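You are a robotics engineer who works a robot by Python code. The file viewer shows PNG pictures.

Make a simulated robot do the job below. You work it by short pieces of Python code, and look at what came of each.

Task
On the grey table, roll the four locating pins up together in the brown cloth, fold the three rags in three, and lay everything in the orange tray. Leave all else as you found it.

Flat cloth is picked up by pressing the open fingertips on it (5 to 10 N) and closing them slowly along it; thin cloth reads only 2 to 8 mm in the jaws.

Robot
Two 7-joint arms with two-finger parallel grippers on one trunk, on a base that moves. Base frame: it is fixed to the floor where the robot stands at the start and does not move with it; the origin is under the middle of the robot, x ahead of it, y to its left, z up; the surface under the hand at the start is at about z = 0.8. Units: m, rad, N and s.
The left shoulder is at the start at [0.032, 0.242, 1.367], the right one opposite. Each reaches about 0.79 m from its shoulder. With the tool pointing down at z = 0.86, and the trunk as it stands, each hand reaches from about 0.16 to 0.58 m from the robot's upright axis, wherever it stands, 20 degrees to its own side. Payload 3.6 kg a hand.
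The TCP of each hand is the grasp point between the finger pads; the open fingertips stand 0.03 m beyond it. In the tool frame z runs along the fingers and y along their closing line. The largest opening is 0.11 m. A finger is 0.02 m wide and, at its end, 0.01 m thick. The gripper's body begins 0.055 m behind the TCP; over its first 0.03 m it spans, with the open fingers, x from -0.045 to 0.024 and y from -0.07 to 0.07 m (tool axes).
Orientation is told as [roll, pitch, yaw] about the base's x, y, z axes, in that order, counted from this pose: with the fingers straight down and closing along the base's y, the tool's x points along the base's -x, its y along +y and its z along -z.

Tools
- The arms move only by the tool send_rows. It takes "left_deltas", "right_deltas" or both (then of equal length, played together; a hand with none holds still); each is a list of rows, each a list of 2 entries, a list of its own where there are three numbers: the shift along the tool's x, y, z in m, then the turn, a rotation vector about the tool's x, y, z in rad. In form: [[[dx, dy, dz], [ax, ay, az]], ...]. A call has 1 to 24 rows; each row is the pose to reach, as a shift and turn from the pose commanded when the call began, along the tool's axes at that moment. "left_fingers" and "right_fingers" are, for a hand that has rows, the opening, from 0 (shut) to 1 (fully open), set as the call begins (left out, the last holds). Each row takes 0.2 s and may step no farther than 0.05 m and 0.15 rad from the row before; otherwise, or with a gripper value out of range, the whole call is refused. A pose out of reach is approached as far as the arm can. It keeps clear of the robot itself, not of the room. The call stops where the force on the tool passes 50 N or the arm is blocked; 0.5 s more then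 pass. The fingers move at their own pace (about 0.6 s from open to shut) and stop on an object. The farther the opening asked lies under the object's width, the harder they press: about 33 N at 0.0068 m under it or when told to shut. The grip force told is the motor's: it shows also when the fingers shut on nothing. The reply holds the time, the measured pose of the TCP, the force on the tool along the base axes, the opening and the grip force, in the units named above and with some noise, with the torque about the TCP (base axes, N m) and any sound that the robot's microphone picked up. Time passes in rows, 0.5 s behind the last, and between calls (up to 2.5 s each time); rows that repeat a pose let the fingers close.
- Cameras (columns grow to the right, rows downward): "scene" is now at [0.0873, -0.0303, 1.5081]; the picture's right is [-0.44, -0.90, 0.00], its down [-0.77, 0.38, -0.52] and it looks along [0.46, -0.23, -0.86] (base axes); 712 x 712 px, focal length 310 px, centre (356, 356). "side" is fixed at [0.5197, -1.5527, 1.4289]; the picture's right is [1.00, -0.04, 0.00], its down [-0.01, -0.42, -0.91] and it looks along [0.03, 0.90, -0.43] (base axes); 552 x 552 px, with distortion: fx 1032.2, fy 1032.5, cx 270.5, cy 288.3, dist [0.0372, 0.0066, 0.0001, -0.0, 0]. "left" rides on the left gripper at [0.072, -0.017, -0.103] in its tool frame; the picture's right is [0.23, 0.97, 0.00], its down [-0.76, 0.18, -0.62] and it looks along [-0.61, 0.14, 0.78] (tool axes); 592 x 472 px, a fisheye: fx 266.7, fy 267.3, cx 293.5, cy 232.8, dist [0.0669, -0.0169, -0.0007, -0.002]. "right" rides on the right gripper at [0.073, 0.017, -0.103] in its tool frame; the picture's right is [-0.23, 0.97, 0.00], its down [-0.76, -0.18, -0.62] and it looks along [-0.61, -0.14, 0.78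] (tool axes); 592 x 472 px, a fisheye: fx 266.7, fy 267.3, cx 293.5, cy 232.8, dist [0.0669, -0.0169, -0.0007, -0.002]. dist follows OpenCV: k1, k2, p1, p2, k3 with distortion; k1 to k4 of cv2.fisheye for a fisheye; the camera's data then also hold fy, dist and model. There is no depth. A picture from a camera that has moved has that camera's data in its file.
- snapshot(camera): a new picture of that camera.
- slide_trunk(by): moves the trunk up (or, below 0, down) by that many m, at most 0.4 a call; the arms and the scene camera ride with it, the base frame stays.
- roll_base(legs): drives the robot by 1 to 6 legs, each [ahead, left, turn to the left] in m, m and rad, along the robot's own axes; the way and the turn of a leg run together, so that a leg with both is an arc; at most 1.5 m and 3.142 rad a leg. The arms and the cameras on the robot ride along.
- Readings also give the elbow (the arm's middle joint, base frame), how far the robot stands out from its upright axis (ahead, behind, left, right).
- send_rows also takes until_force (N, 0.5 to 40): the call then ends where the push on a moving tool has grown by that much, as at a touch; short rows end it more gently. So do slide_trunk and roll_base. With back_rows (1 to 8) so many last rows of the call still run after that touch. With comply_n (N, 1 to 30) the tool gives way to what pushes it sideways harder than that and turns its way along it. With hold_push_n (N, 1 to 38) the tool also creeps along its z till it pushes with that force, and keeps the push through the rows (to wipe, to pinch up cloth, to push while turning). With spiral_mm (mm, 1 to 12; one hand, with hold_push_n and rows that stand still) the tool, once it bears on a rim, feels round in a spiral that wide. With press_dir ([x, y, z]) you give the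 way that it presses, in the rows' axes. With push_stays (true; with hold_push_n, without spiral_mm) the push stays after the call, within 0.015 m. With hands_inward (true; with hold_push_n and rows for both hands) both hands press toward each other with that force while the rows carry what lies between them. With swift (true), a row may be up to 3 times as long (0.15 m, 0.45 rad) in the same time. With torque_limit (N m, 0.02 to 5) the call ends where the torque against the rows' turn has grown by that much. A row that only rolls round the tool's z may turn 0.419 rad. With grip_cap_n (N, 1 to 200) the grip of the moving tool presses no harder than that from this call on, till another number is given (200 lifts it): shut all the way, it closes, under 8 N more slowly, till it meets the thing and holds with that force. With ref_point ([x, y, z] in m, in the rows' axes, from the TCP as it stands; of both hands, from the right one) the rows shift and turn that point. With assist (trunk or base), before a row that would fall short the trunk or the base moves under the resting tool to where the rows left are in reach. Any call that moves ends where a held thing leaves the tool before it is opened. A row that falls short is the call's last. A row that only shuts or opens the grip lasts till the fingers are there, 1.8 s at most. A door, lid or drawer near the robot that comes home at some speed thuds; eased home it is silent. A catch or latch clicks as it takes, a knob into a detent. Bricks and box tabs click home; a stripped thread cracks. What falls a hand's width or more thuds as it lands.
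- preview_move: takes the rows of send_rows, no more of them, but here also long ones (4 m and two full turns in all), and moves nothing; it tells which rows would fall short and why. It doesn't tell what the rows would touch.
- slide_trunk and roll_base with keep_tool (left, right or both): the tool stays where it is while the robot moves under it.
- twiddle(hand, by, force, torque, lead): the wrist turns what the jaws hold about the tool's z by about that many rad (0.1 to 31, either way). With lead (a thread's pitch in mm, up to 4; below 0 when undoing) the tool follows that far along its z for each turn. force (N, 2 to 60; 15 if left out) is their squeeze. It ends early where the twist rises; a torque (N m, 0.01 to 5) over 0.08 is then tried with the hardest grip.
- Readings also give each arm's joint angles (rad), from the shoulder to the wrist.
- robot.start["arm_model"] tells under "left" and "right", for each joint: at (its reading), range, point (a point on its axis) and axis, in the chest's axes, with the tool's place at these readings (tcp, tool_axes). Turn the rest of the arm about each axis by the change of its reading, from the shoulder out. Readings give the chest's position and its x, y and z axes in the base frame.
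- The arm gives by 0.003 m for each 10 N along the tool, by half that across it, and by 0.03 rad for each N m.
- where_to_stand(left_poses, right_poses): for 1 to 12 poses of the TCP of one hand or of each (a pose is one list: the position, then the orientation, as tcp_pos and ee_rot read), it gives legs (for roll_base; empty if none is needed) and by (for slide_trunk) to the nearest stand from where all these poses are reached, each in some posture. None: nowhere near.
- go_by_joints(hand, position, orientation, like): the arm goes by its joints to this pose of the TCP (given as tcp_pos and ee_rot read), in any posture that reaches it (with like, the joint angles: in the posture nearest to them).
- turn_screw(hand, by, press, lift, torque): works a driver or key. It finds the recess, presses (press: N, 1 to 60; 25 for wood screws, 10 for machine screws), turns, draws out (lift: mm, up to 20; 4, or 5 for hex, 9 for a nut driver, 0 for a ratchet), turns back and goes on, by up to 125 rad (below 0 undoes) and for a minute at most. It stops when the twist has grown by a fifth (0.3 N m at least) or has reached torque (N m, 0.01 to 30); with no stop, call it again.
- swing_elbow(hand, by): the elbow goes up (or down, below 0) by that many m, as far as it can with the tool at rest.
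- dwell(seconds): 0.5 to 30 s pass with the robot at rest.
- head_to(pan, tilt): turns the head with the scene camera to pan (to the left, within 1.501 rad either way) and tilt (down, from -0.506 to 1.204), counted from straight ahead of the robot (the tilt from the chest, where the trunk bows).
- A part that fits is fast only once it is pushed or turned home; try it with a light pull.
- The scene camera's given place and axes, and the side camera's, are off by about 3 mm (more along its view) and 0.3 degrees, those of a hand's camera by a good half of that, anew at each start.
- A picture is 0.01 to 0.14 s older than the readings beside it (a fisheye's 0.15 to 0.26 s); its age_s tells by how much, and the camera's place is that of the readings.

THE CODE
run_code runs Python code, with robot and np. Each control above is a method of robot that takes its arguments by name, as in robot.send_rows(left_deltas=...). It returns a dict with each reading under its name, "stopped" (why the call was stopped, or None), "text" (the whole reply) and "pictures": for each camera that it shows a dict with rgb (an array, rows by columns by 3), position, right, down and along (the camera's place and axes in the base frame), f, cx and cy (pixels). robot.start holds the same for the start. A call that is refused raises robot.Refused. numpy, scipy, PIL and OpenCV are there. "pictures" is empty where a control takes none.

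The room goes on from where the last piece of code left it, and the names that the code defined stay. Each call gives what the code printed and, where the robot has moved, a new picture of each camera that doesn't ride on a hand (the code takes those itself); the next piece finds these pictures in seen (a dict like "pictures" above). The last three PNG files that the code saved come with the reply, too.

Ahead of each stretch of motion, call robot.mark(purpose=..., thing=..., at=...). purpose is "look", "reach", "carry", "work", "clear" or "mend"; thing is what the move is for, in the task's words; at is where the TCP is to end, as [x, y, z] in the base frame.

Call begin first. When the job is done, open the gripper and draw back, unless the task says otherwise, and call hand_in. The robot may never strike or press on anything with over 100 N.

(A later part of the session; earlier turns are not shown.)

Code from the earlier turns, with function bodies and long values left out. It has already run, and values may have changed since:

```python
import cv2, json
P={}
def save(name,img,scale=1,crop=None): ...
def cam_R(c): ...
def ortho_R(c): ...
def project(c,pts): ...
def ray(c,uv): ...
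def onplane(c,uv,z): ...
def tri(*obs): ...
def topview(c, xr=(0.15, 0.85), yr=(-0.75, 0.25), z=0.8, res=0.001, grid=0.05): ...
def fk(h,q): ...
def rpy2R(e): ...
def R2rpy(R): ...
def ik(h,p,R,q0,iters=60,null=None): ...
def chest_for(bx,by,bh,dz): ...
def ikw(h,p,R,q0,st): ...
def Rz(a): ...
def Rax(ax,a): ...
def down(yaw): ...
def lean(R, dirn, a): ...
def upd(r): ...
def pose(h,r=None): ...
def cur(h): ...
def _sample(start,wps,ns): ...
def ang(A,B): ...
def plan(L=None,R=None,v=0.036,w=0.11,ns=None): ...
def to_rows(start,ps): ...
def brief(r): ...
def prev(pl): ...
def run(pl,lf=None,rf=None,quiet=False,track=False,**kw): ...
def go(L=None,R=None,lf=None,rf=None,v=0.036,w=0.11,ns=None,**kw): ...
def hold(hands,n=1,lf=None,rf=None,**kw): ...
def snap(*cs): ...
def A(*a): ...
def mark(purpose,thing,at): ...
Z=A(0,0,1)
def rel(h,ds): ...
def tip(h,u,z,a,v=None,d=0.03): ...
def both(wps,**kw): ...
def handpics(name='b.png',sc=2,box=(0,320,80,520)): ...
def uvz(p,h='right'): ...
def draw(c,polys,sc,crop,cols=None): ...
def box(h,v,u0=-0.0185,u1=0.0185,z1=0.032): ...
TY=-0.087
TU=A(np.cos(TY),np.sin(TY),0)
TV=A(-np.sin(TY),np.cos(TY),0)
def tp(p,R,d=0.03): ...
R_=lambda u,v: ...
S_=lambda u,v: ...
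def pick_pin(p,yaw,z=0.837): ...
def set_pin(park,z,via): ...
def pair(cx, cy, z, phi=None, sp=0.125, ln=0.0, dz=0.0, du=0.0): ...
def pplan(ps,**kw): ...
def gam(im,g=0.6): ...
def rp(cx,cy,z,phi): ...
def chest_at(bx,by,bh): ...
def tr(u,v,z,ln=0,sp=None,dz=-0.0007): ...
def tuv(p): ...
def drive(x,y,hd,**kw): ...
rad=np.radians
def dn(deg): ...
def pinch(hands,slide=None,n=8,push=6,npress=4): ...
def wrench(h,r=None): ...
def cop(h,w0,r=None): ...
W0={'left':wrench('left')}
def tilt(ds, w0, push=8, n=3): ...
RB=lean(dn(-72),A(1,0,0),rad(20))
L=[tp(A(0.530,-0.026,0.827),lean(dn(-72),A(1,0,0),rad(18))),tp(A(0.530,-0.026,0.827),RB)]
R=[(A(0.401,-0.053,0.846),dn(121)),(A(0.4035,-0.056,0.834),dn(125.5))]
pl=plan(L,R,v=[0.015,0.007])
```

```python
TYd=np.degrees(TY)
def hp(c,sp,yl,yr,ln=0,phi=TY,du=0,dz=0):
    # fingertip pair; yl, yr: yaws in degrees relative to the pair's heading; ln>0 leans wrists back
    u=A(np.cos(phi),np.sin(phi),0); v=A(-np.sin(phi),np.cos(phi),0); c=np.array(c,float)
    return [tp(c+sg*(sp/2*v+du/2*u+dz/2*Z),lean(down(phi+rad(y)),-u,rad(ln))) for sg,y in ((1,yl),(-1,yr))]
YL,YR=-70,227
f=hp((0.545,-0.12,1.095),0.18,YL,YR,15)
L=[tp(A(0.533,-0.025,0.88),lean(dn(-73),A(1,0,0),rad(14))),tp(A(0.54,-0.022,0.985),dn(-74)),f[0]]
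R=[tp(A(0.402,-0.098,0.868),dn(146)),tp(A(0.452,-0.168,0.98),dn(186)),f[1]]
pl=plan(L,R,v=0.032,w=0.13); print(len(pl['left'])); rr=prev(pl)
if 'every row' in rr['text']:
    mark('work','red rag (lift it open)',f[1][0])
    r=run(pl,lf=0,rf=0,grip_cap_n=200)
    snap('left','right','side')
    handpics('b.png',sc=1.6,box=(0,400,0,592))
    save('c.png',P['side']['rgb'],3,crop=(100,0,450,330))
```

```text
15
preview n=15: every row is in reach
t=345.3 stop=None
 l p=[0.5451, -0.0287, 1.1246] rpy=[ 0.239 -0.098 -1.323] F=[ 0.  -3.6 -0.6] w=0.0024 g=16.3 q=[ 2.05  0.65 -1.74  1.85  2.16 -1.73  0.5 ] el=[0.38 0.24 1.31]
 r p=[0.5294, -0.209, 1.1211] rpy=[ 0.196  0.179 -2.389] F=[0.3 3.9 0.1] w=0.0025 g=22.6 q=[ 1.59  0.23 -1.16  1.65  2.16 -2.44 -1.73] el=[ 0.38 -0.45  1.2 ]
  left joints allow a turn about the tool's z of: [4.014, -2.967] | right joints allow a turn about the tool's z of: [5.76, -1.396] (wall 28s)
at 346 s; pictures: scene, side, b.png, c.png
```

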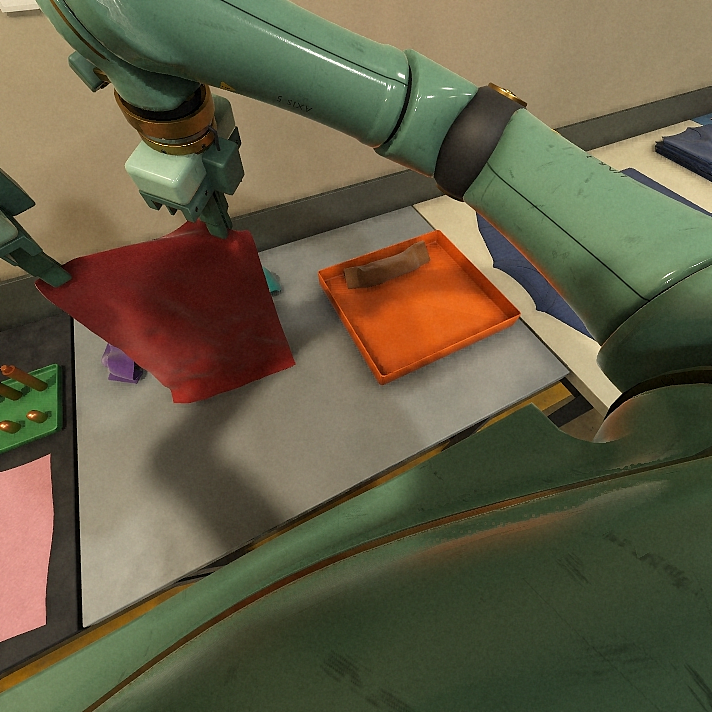

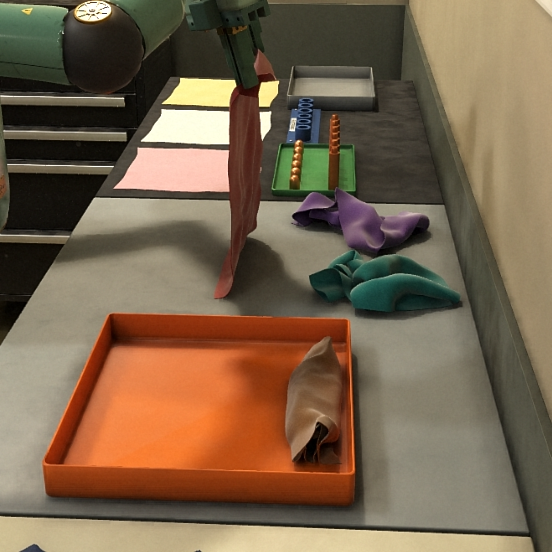

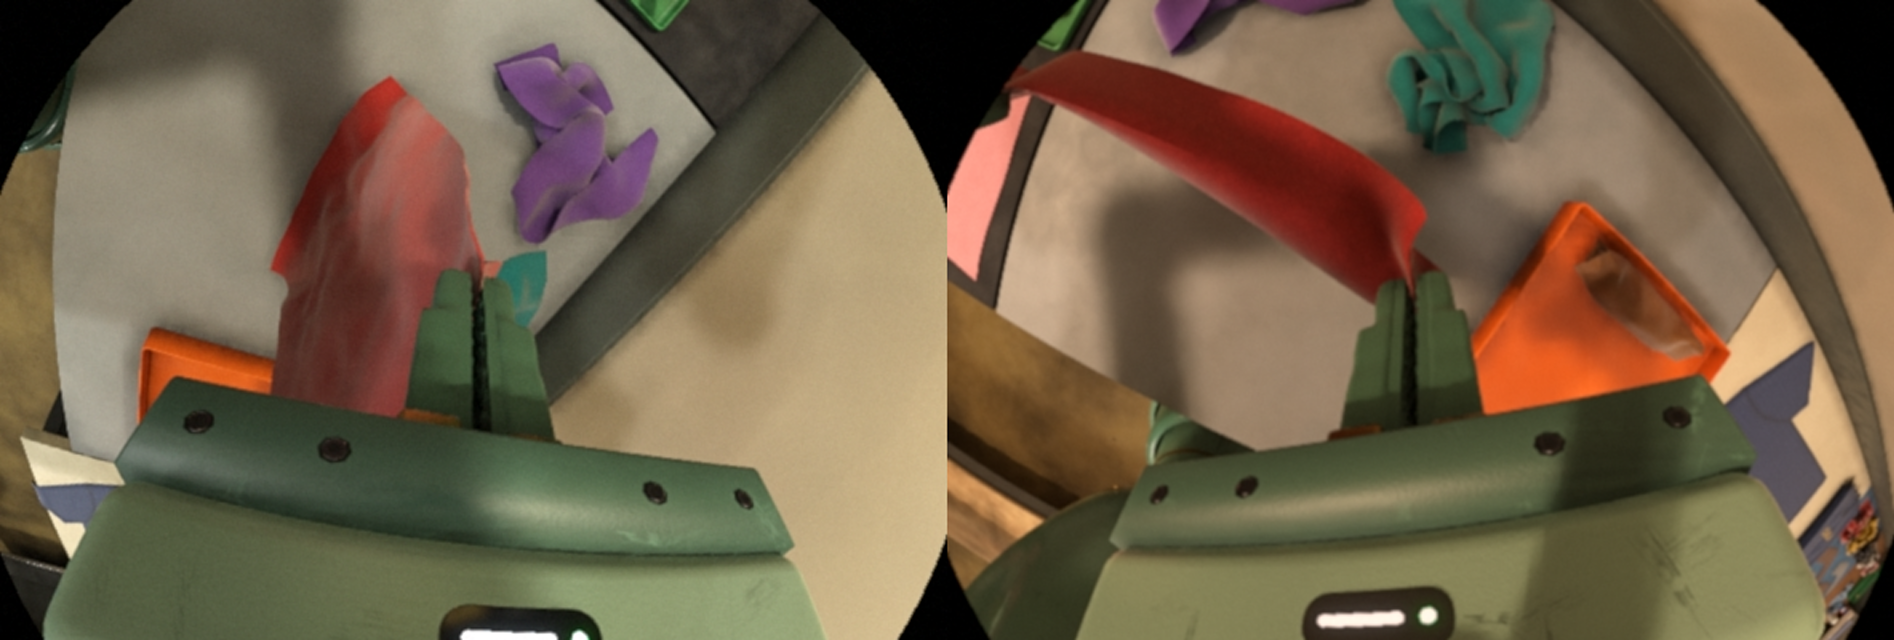

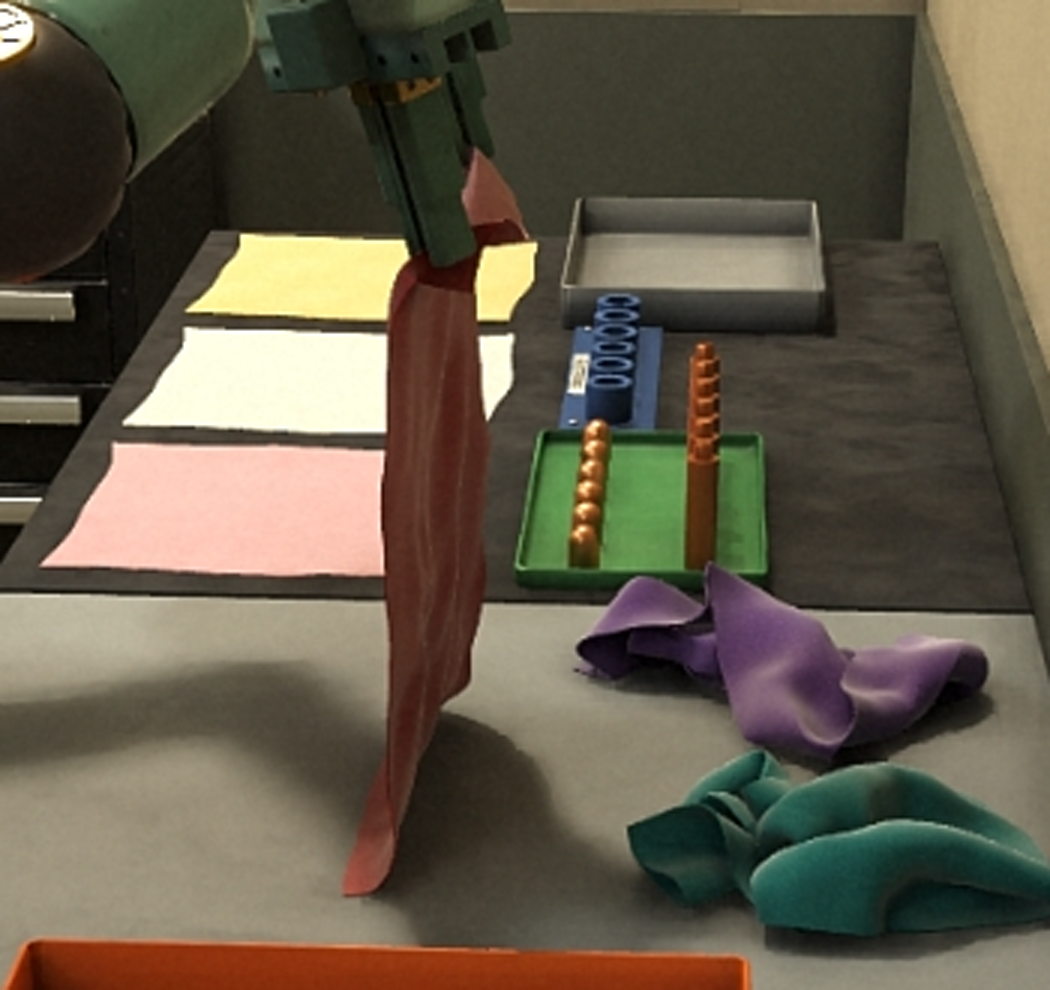

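```python
bl=tri((P['scene'],(173.5,402)),(P['left'],(391/1.6,77/1.6))); br=tri((P['scene'],(295.5,363.5)),(P['left'],(272/1.6,269/1.6)),(P['side'],(100+343/3,894/3)))
print(bl,br)
print(onplane(P['left'],(391/1.6,77/1.6),0.802),onplane(P['left'],(272/1.6,269/1.6),0.802))
save('a.png',gam(P['scene']['rgb'],0.7),4,crop=(20,190,320,430))
# front view of the hanging rag on the plane through the grip
def planeview(c,o,e1,e2,r1,r2,res=0.0005,grid=0.05):
    a=np.arange(r1[0],r1[1],res); b=np.arange(r2[1],r2[0],-res); Aa,Bb=np.meshgrid(a,b)
    uv=project(c,np.array(o)+Aa.reshape(-1,1)*e1+Bb.reshape(-1,1)*e2)
    im=cv2.remap(np.ascontiguousarray(c['rgb']).astype(np.uint8),uv[:,0].reshape(Aa.shape).astype(np.float32),uv[:,1].reshape(Aa.shape).astype(np.float32),cv2.INTER_CUBIC)
    im=gam(im,0.7); ov=im.copy()
    for g_ in np.arange(np.ceil(r1[0]/grid)*grid,r1[1],grid):
        k=int(round((g_-r1[0])/res)); cv2.line(ov,(k,0),(k,im.shape[0]),(255,255,255),1)
    for g_ in np.arange(np.ceil(r2[0]/grid)*grid,r2[1],grid):
        k=int(round((r2[1]-g_)/res)); cv2.line(ov,(0,k),(im.shape[1],k),(255,255,255),1)
    im=cv2.addWeighted(ov,0.25,im,0.75,0)
    for g_ in np.arange(np.ceil(r1[0]/grid)*grid,r1[1],grid): cv2.putText(im,'%.2f'%g_,(int(round((g_-r1[0])/res))+2,12),cv2.FONT_HERSHEY_SIMPLEX,0.4,(255,255,0),1)
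    for g_ in np.arange(np.ceil(r2[0]/grid)*grid,r2[1],grid): cv2.putText(im,'%.2f'%g_,(2,int(round((r2[1]-g_)/res))-2),cv2.FONT_HERSHEY_SIMPLEX,0.4,(255,255,0),1)
    return im
save('b.png',planeview(P['scene'],A(0.55,-0.12,0),-TV,Z,(-0.17,0.17),(0.75,1.14),0.0004),1)
```

```text
(array([ 0.532, -0.002,  0.81 ]), [0.0009, 0.0009]) (array([ 0.489, -0.236,  0.799]), [0.0051, 0.0022, 0.0035])
[ 0.532 -0.002  0.802] [ 0.488 -0.232  0.802]
at 346 s; pictures: a.png, b.png
```

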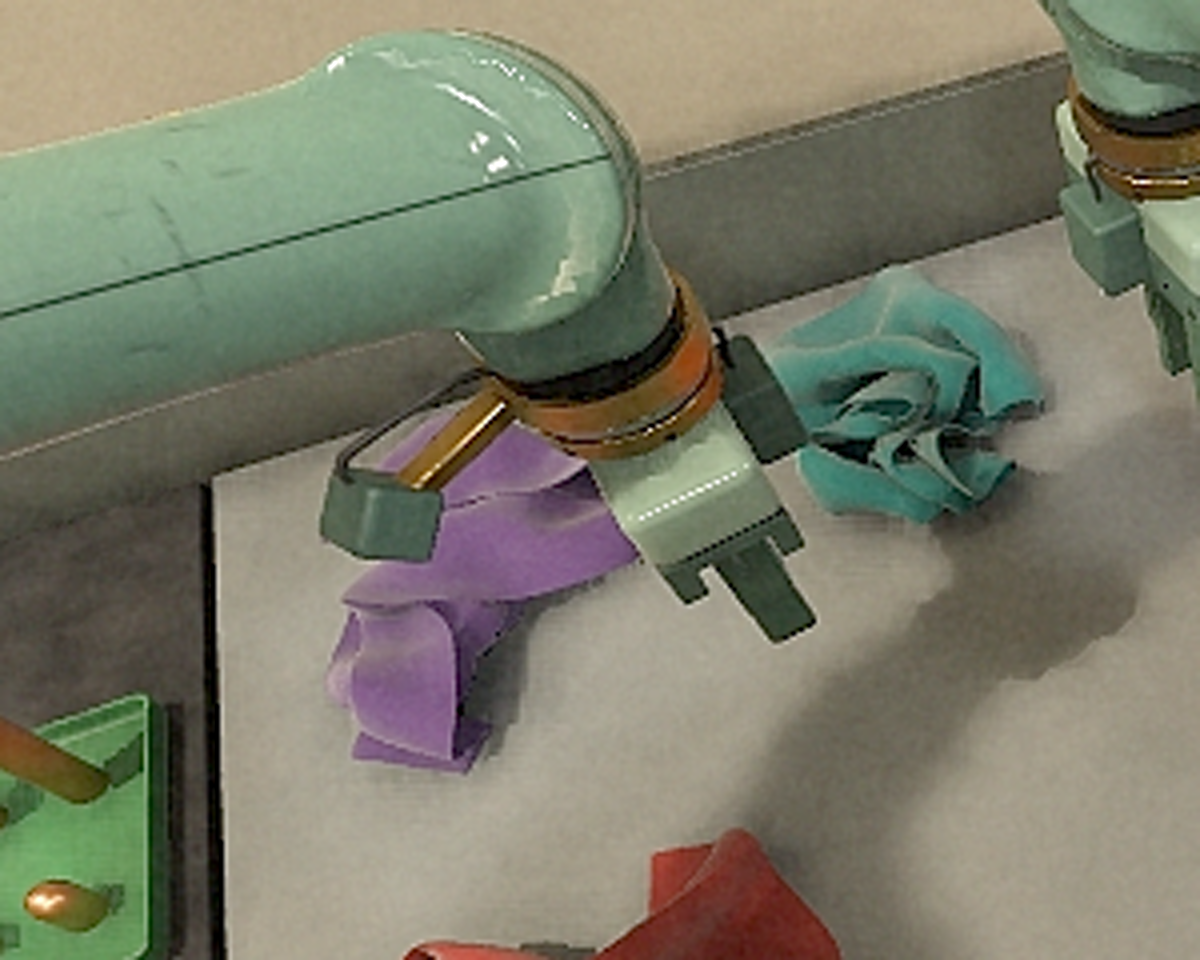

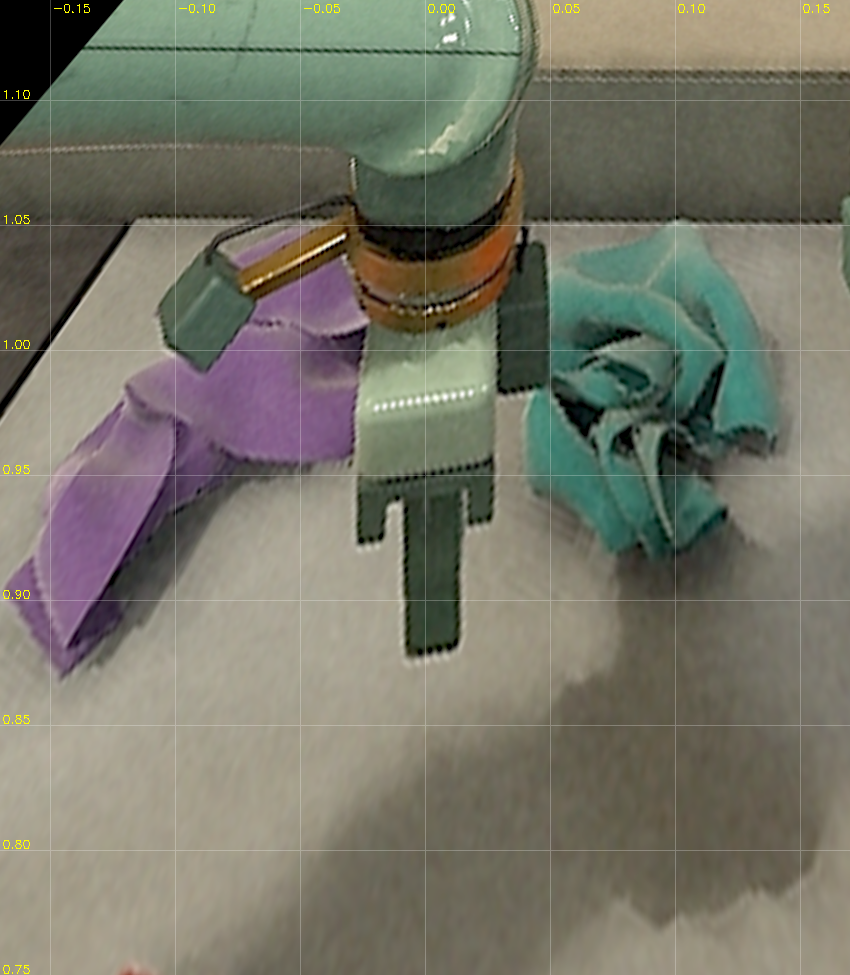

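```python
snap('scene')
save('a.png',gam(P['scene']['rgb'],0.7),4,crop=(20,190,320,430))
save('b.png',planeview(P['scene'],A(0.548,-0.12,0),-TV,Z,(-0.17,0.17),(0.72,1.14),0.0004),1)
```

```text
at 346 s; pictures: a.png, b.png
```

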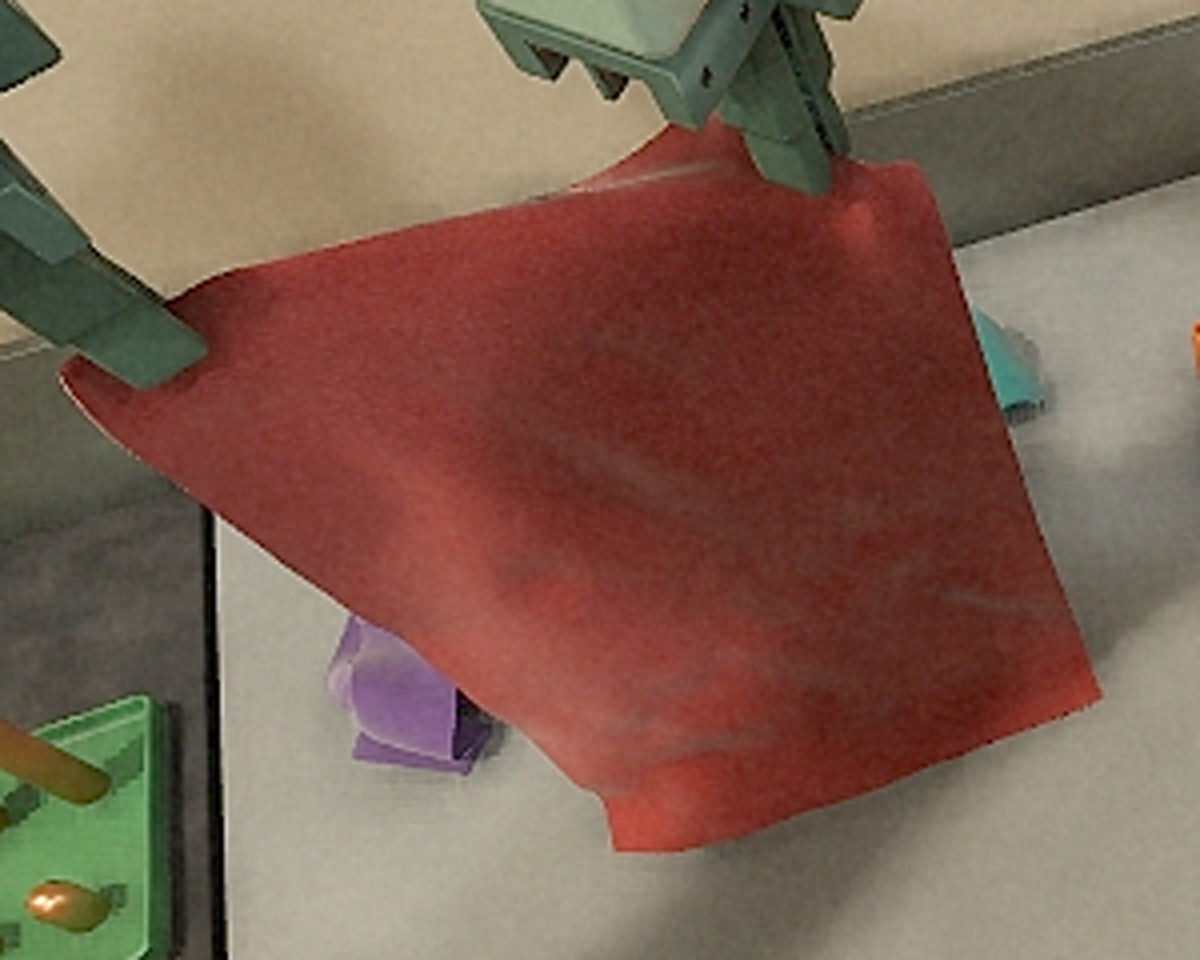

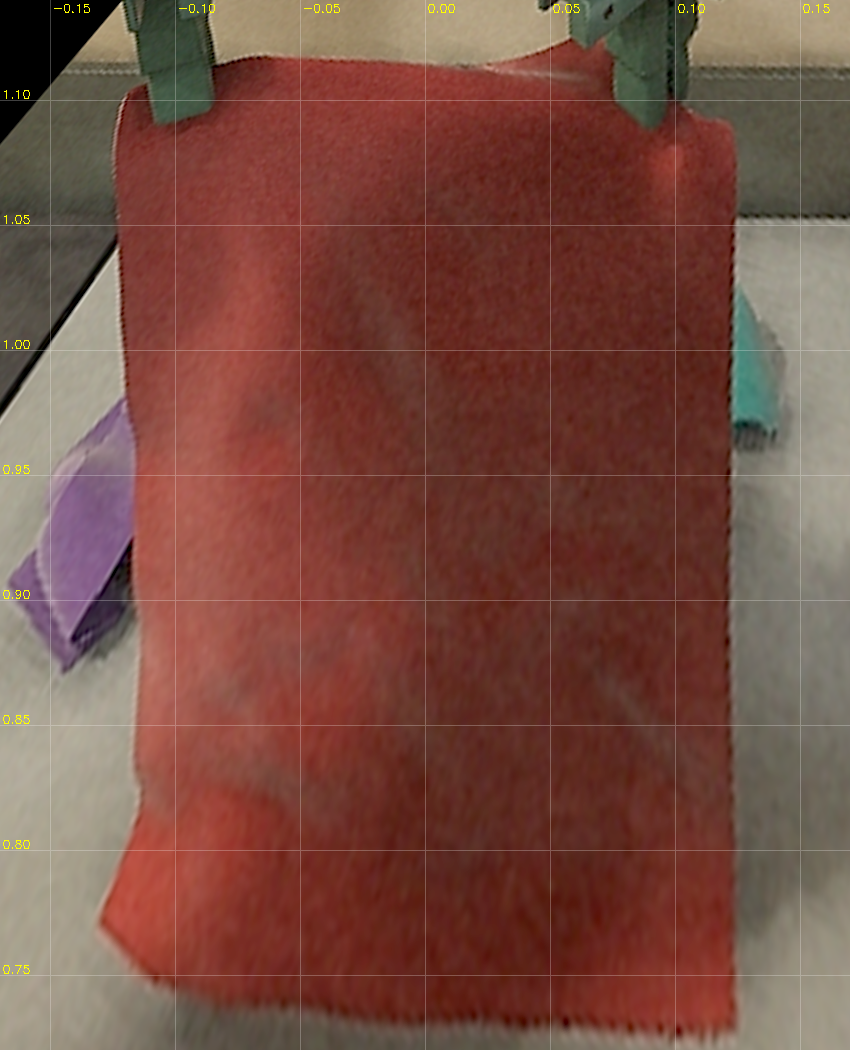

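```python
O=A(0.545,-0.122,0)
def hs(s,z,ln,sp=0.176,v=0,**kw): return hp(O+s*TU+v*TV+z*Z,sp,YL,YR,ln,**kw)
w=[hs(0.035,1.135,24),hs(0.062,1.137,28),hs(0.045,1.118,27),hs(0.0,1.085,24),hs(-0.10,0.995,18),hs(-0.195,0.908,10)]
pl=pplan(w,v=[0.025,0.02,0.02,0.022,0.026,0.026]); print(len(pl['left'])); rr=prev(pl)
if 'every row' in rr['text']:
    mark('work','red rag (lay it flat)',w[-1][1][0])
    r=run(pl)
    snap('left','right','side','scene')
    handpics('b.png',sc=1.6,box=(0,400,0,592))
    save('c.png',P['side']['rgb'],4,crop=(80,120,350,330))
    save('a.png',topview(P['scene'],(0.25,0.70),(-0.33,0.09),0.801,0.0005,0.05),1)
```

```text
21
preview n=21: every row is in reach
t=351.0 stop=None
 l p=[0.3539, -0.0152, 0.9362] rpy=[ 0.171 -0.05  -1.312] F=[0.7 0.2 0. ] w=0.0024 g=15.8 q=[ 1.72  0.68 -2.02  2.49  1.55 -1.63  1.16] el=[0.39 0.25 1.21]
 r p=[0.3371, -0.1924, 0.9376] rpy=[ 0.125  0.117 -2.405] F=[ 0.  -0.1  0.2] w=0.0025 g=22.6 q=[ 1.25  0.3  -1.54  2.25  1.82 -2.26 -1.28] el=[ 0.34 -0.47  1.08]
  left joints allow a turn about the tool's z of: [4.189, -1.745] | right joints allow a turn about the tool's z of: [4.363, -1.92] (wall 29s)
at 351 s; pictures: scene, side, b.png, c.png, a.png
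```

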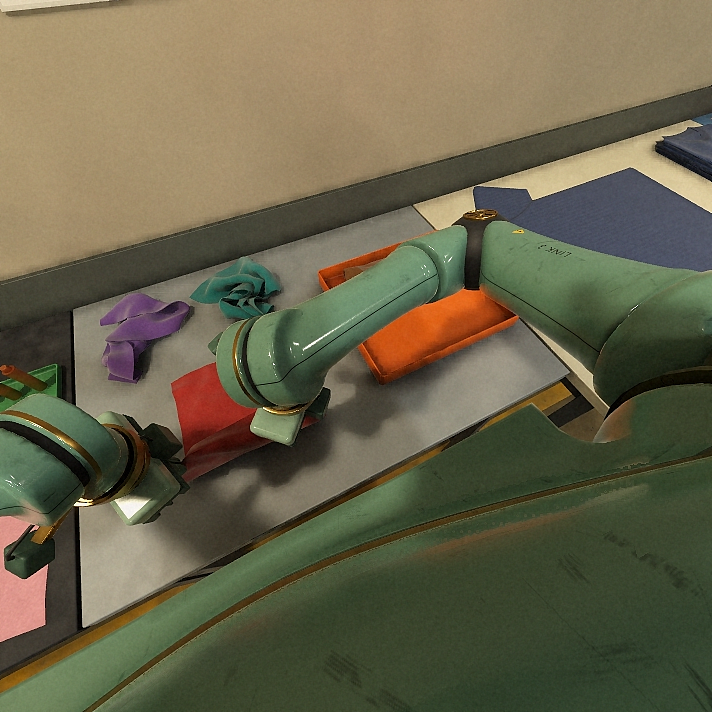

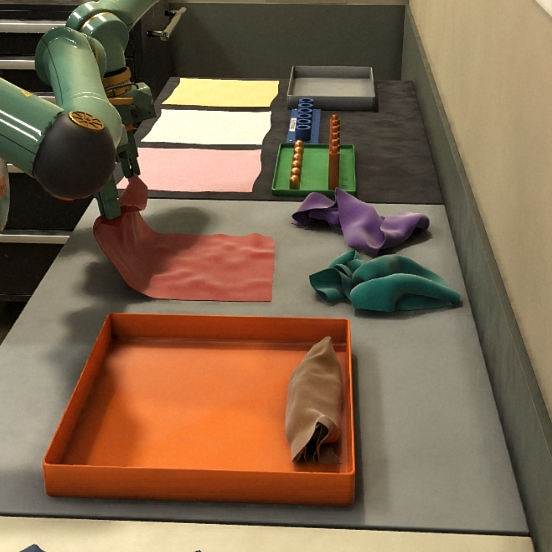

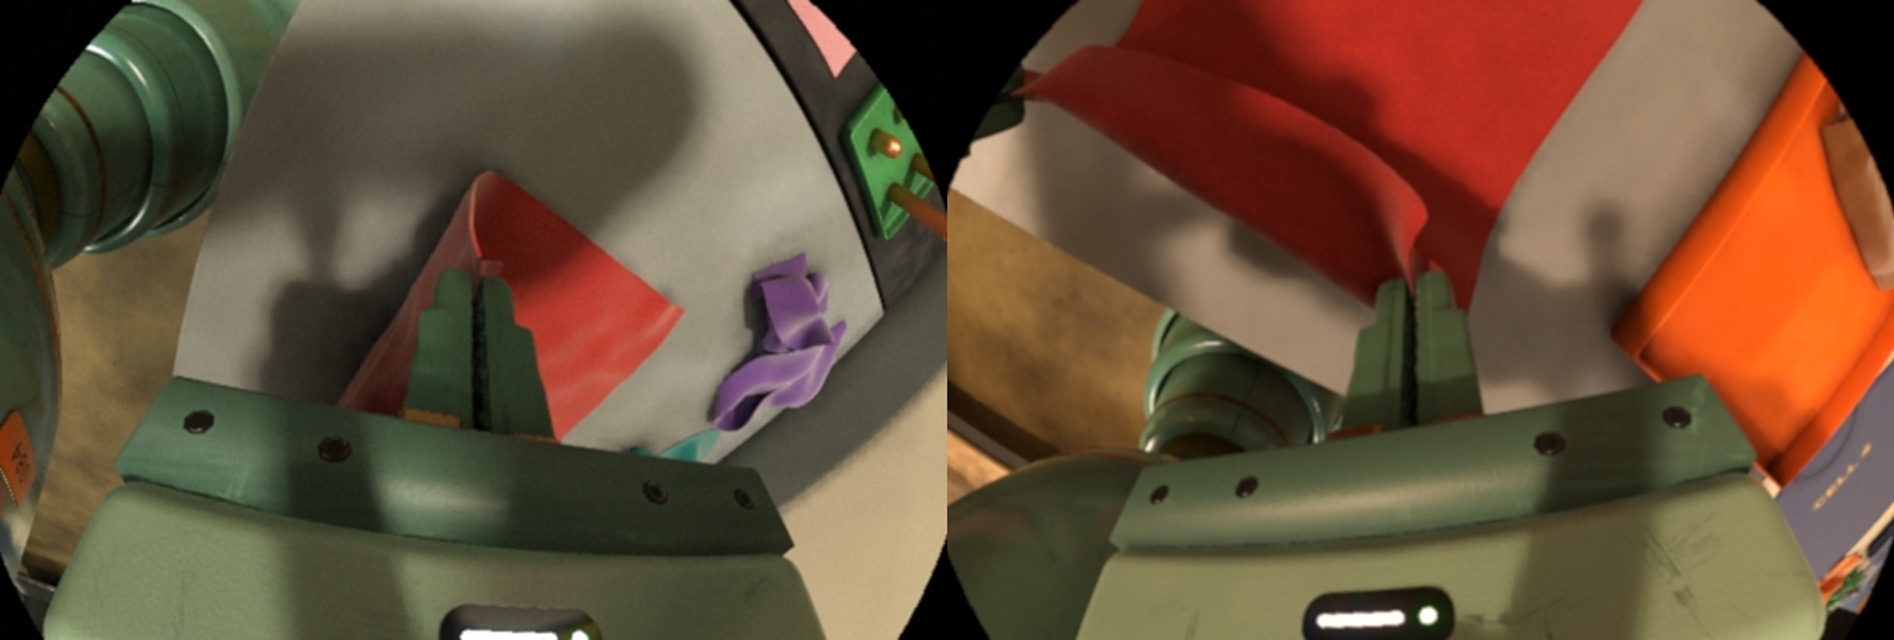

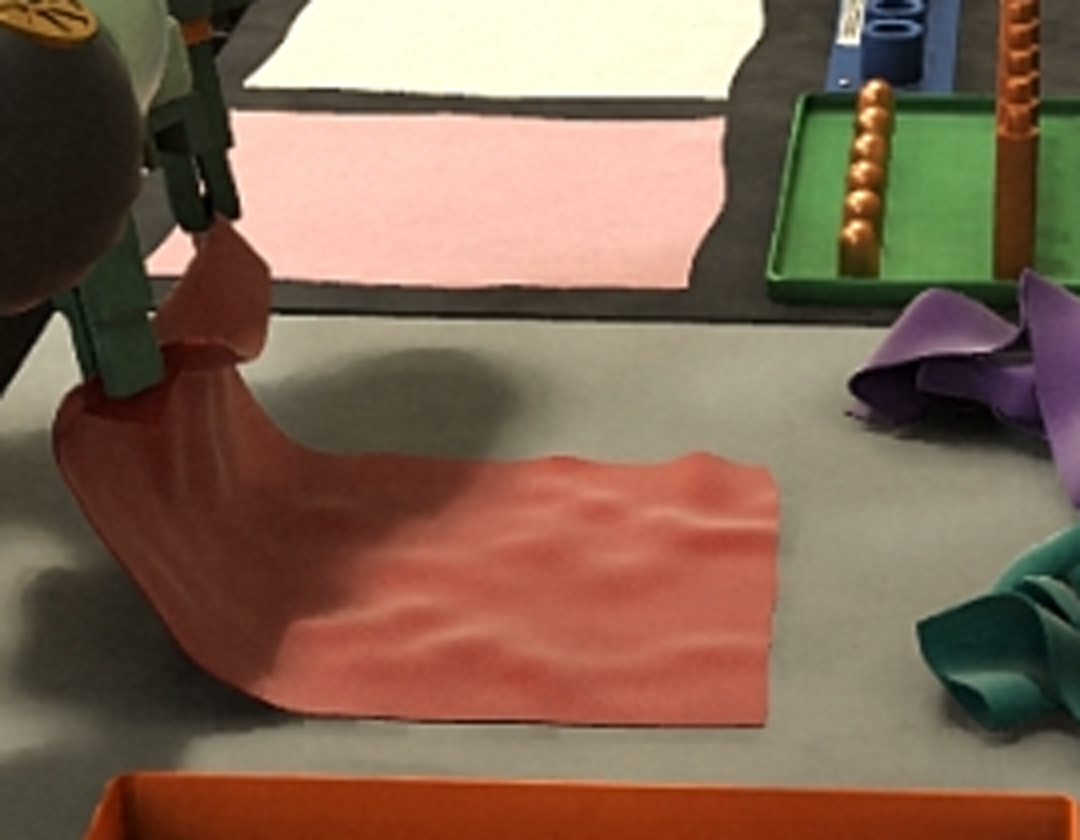

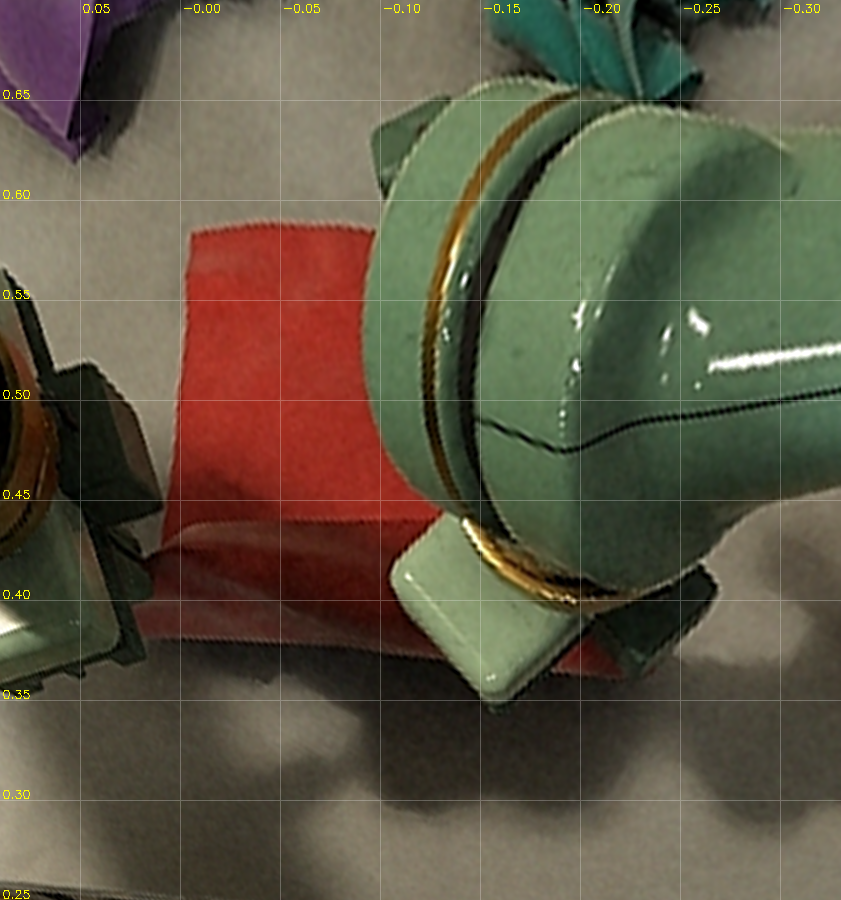

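```python
def osv(p): d=np.array(p)-O; return np.round([d@TU,d@TV,p[2]],4)
print('FL',osv(onplane(P['left'],(683/1.6,311/1.6),0.802)),osv(onplane(P['side'],(80+772/4,120+468/4),0.802)))
print('FR',osv(onplane(P['side'],(80+766/4,120+724/4),0.802)))
def onv(c,uv,p0,n):
    o,d=np.array(c['position']),None
    rr_=ray(c,uv); d=np.array(rr_[1] if isinstance(rr_,tuple) else rr_).ravel()[-3:]
    return o+d*((np.array(p0)-o)@n)/(d@n)
pr_=onplane(P['side'],(80+500/4,120+718/4),0.802); print(osv(pr_))
pts_=[onv(P['side'],(80+a/4,120+b/4),pr_,TV) for a,b in ((766,724),(500,718),(300,713),(240,692),(185,650),(110,545),(56,455),(56,420),(85,383))]
print([osv(p).tolist() for p in pts_]); print(np.cumsum([np.linalg.norm(a-b) for a,b in zip(pts_[1:],pts_[:-1])]))
print([osv(pose(h)[0]+0.03*pose(h)[1][:,2]) for h in ('left','right')])
def tabview(c,sr,vr,z=0.802,res=0.0005,grid=0.05,o=None):
    o=O if o is None else o
    return planeview(c,A(o[0],o[1],z),-TV,TU,(-vr[1],-vr[0]),sr,res,grid)
save('a.png',np.hstack([tabview(P[c],(-0.25,0.10),(-0.15,0.15)) for c in ('left','right','side')]),1)
```

```text
FL [0.014 0.115 0.802] [0.024 0.098 0.802]
FR [ 0.033 -0.136  0.802]
[-0.06  -0.136  0.802]
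[[0.0333, -0.1359, 0.802], [-0.0597, -0.1359, 0.802], [-0.1299, -0.1359, 0.8022], [-0.1506, -0.1359, 0.8098], [-0.169, -0.1359, 0.8255], [-0.1926, -0.1359, 0.8647], [-0.2089, -0.1359, 0.8977], [-0.2079, -0.1359, 0.9105], [-0.197, -0.1359, 0.9242]]
[0.093 0.163 0.185 0.209 0.255 0.292 0.305 0.322]
[array([-0.194,  0.09 ,  0.907]), array([-0.196, -0.088,  0.908])]
at 351 s; pictures: a.png
```

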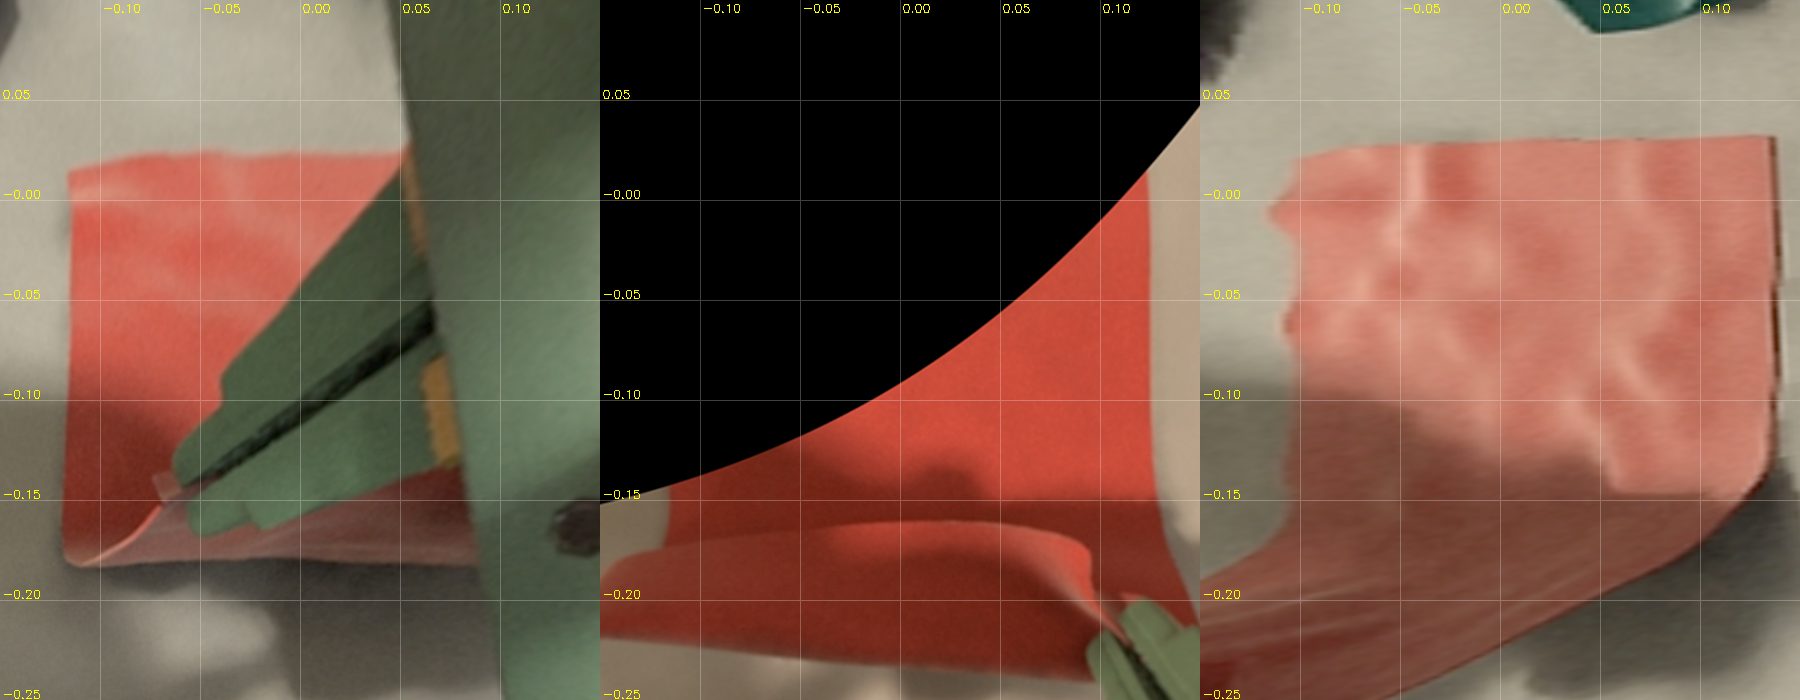

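```python
w=[hs(-0.206,0.878,4),hs(-0.188,0.866,-4),hs(-0.158,0.850,-10),hs(-0.136,0.828,-9),hs(-0.127,0.809,-5)]
pl=pplan(w,v=[0.018,0.018,0.018,0.016,0.011]); print(len(pl['left'])); rr=prev(pl)
if 'every row' in rr['text']:
    mark('work','red rag (fold the first third)',w[-1][1][0])
    r=run(pl)
    snap('left','right','side','scene')
    handpics('b.png',sc=1.6,box=(0,400,0,592))
    save('c.png',P['side']['rgb'],5,crop=(100,180,310,320))
    save('a.png',np.hstack([tabview(P[c],(-0.25,0.10),(-0.15,0.15),z=0.805) for c in ('left','right','scene')]),1)
```

```text
11
preview n=11: every row is in reach
t=353.8 stop=None
 l p=[0.4286, -0.0244, 0.8391] rpy=[-0.08   0.028 -1.309] F=[-0.1  0.2  0.4] w=0.0024 g=15.7 q=[ 1.49  0.61 -1.96  1.91  1.72 -1.39  0.54] el=[0.4  0.23 1.15]
 r p=[0.4129, -0.1995, 0.8388] rpy=[-0.072 -0.063 -2.412] F=[-0.2  0.   0.2] w=0.0025 g=22.8 q=[ 0.98  0.28 -1.33  1.7   1.69 -2.07 -1.95] el=[ 0.31 -0.46  1.02]
  left joints allow a turn about the tool's z of: [3.491, -2.443] | right joints allow a turn about the tool's z of: [4.887, -1.047] (wall 20s)
at 354 s; pictures: scene, side, b.png, c.png, a.png
```

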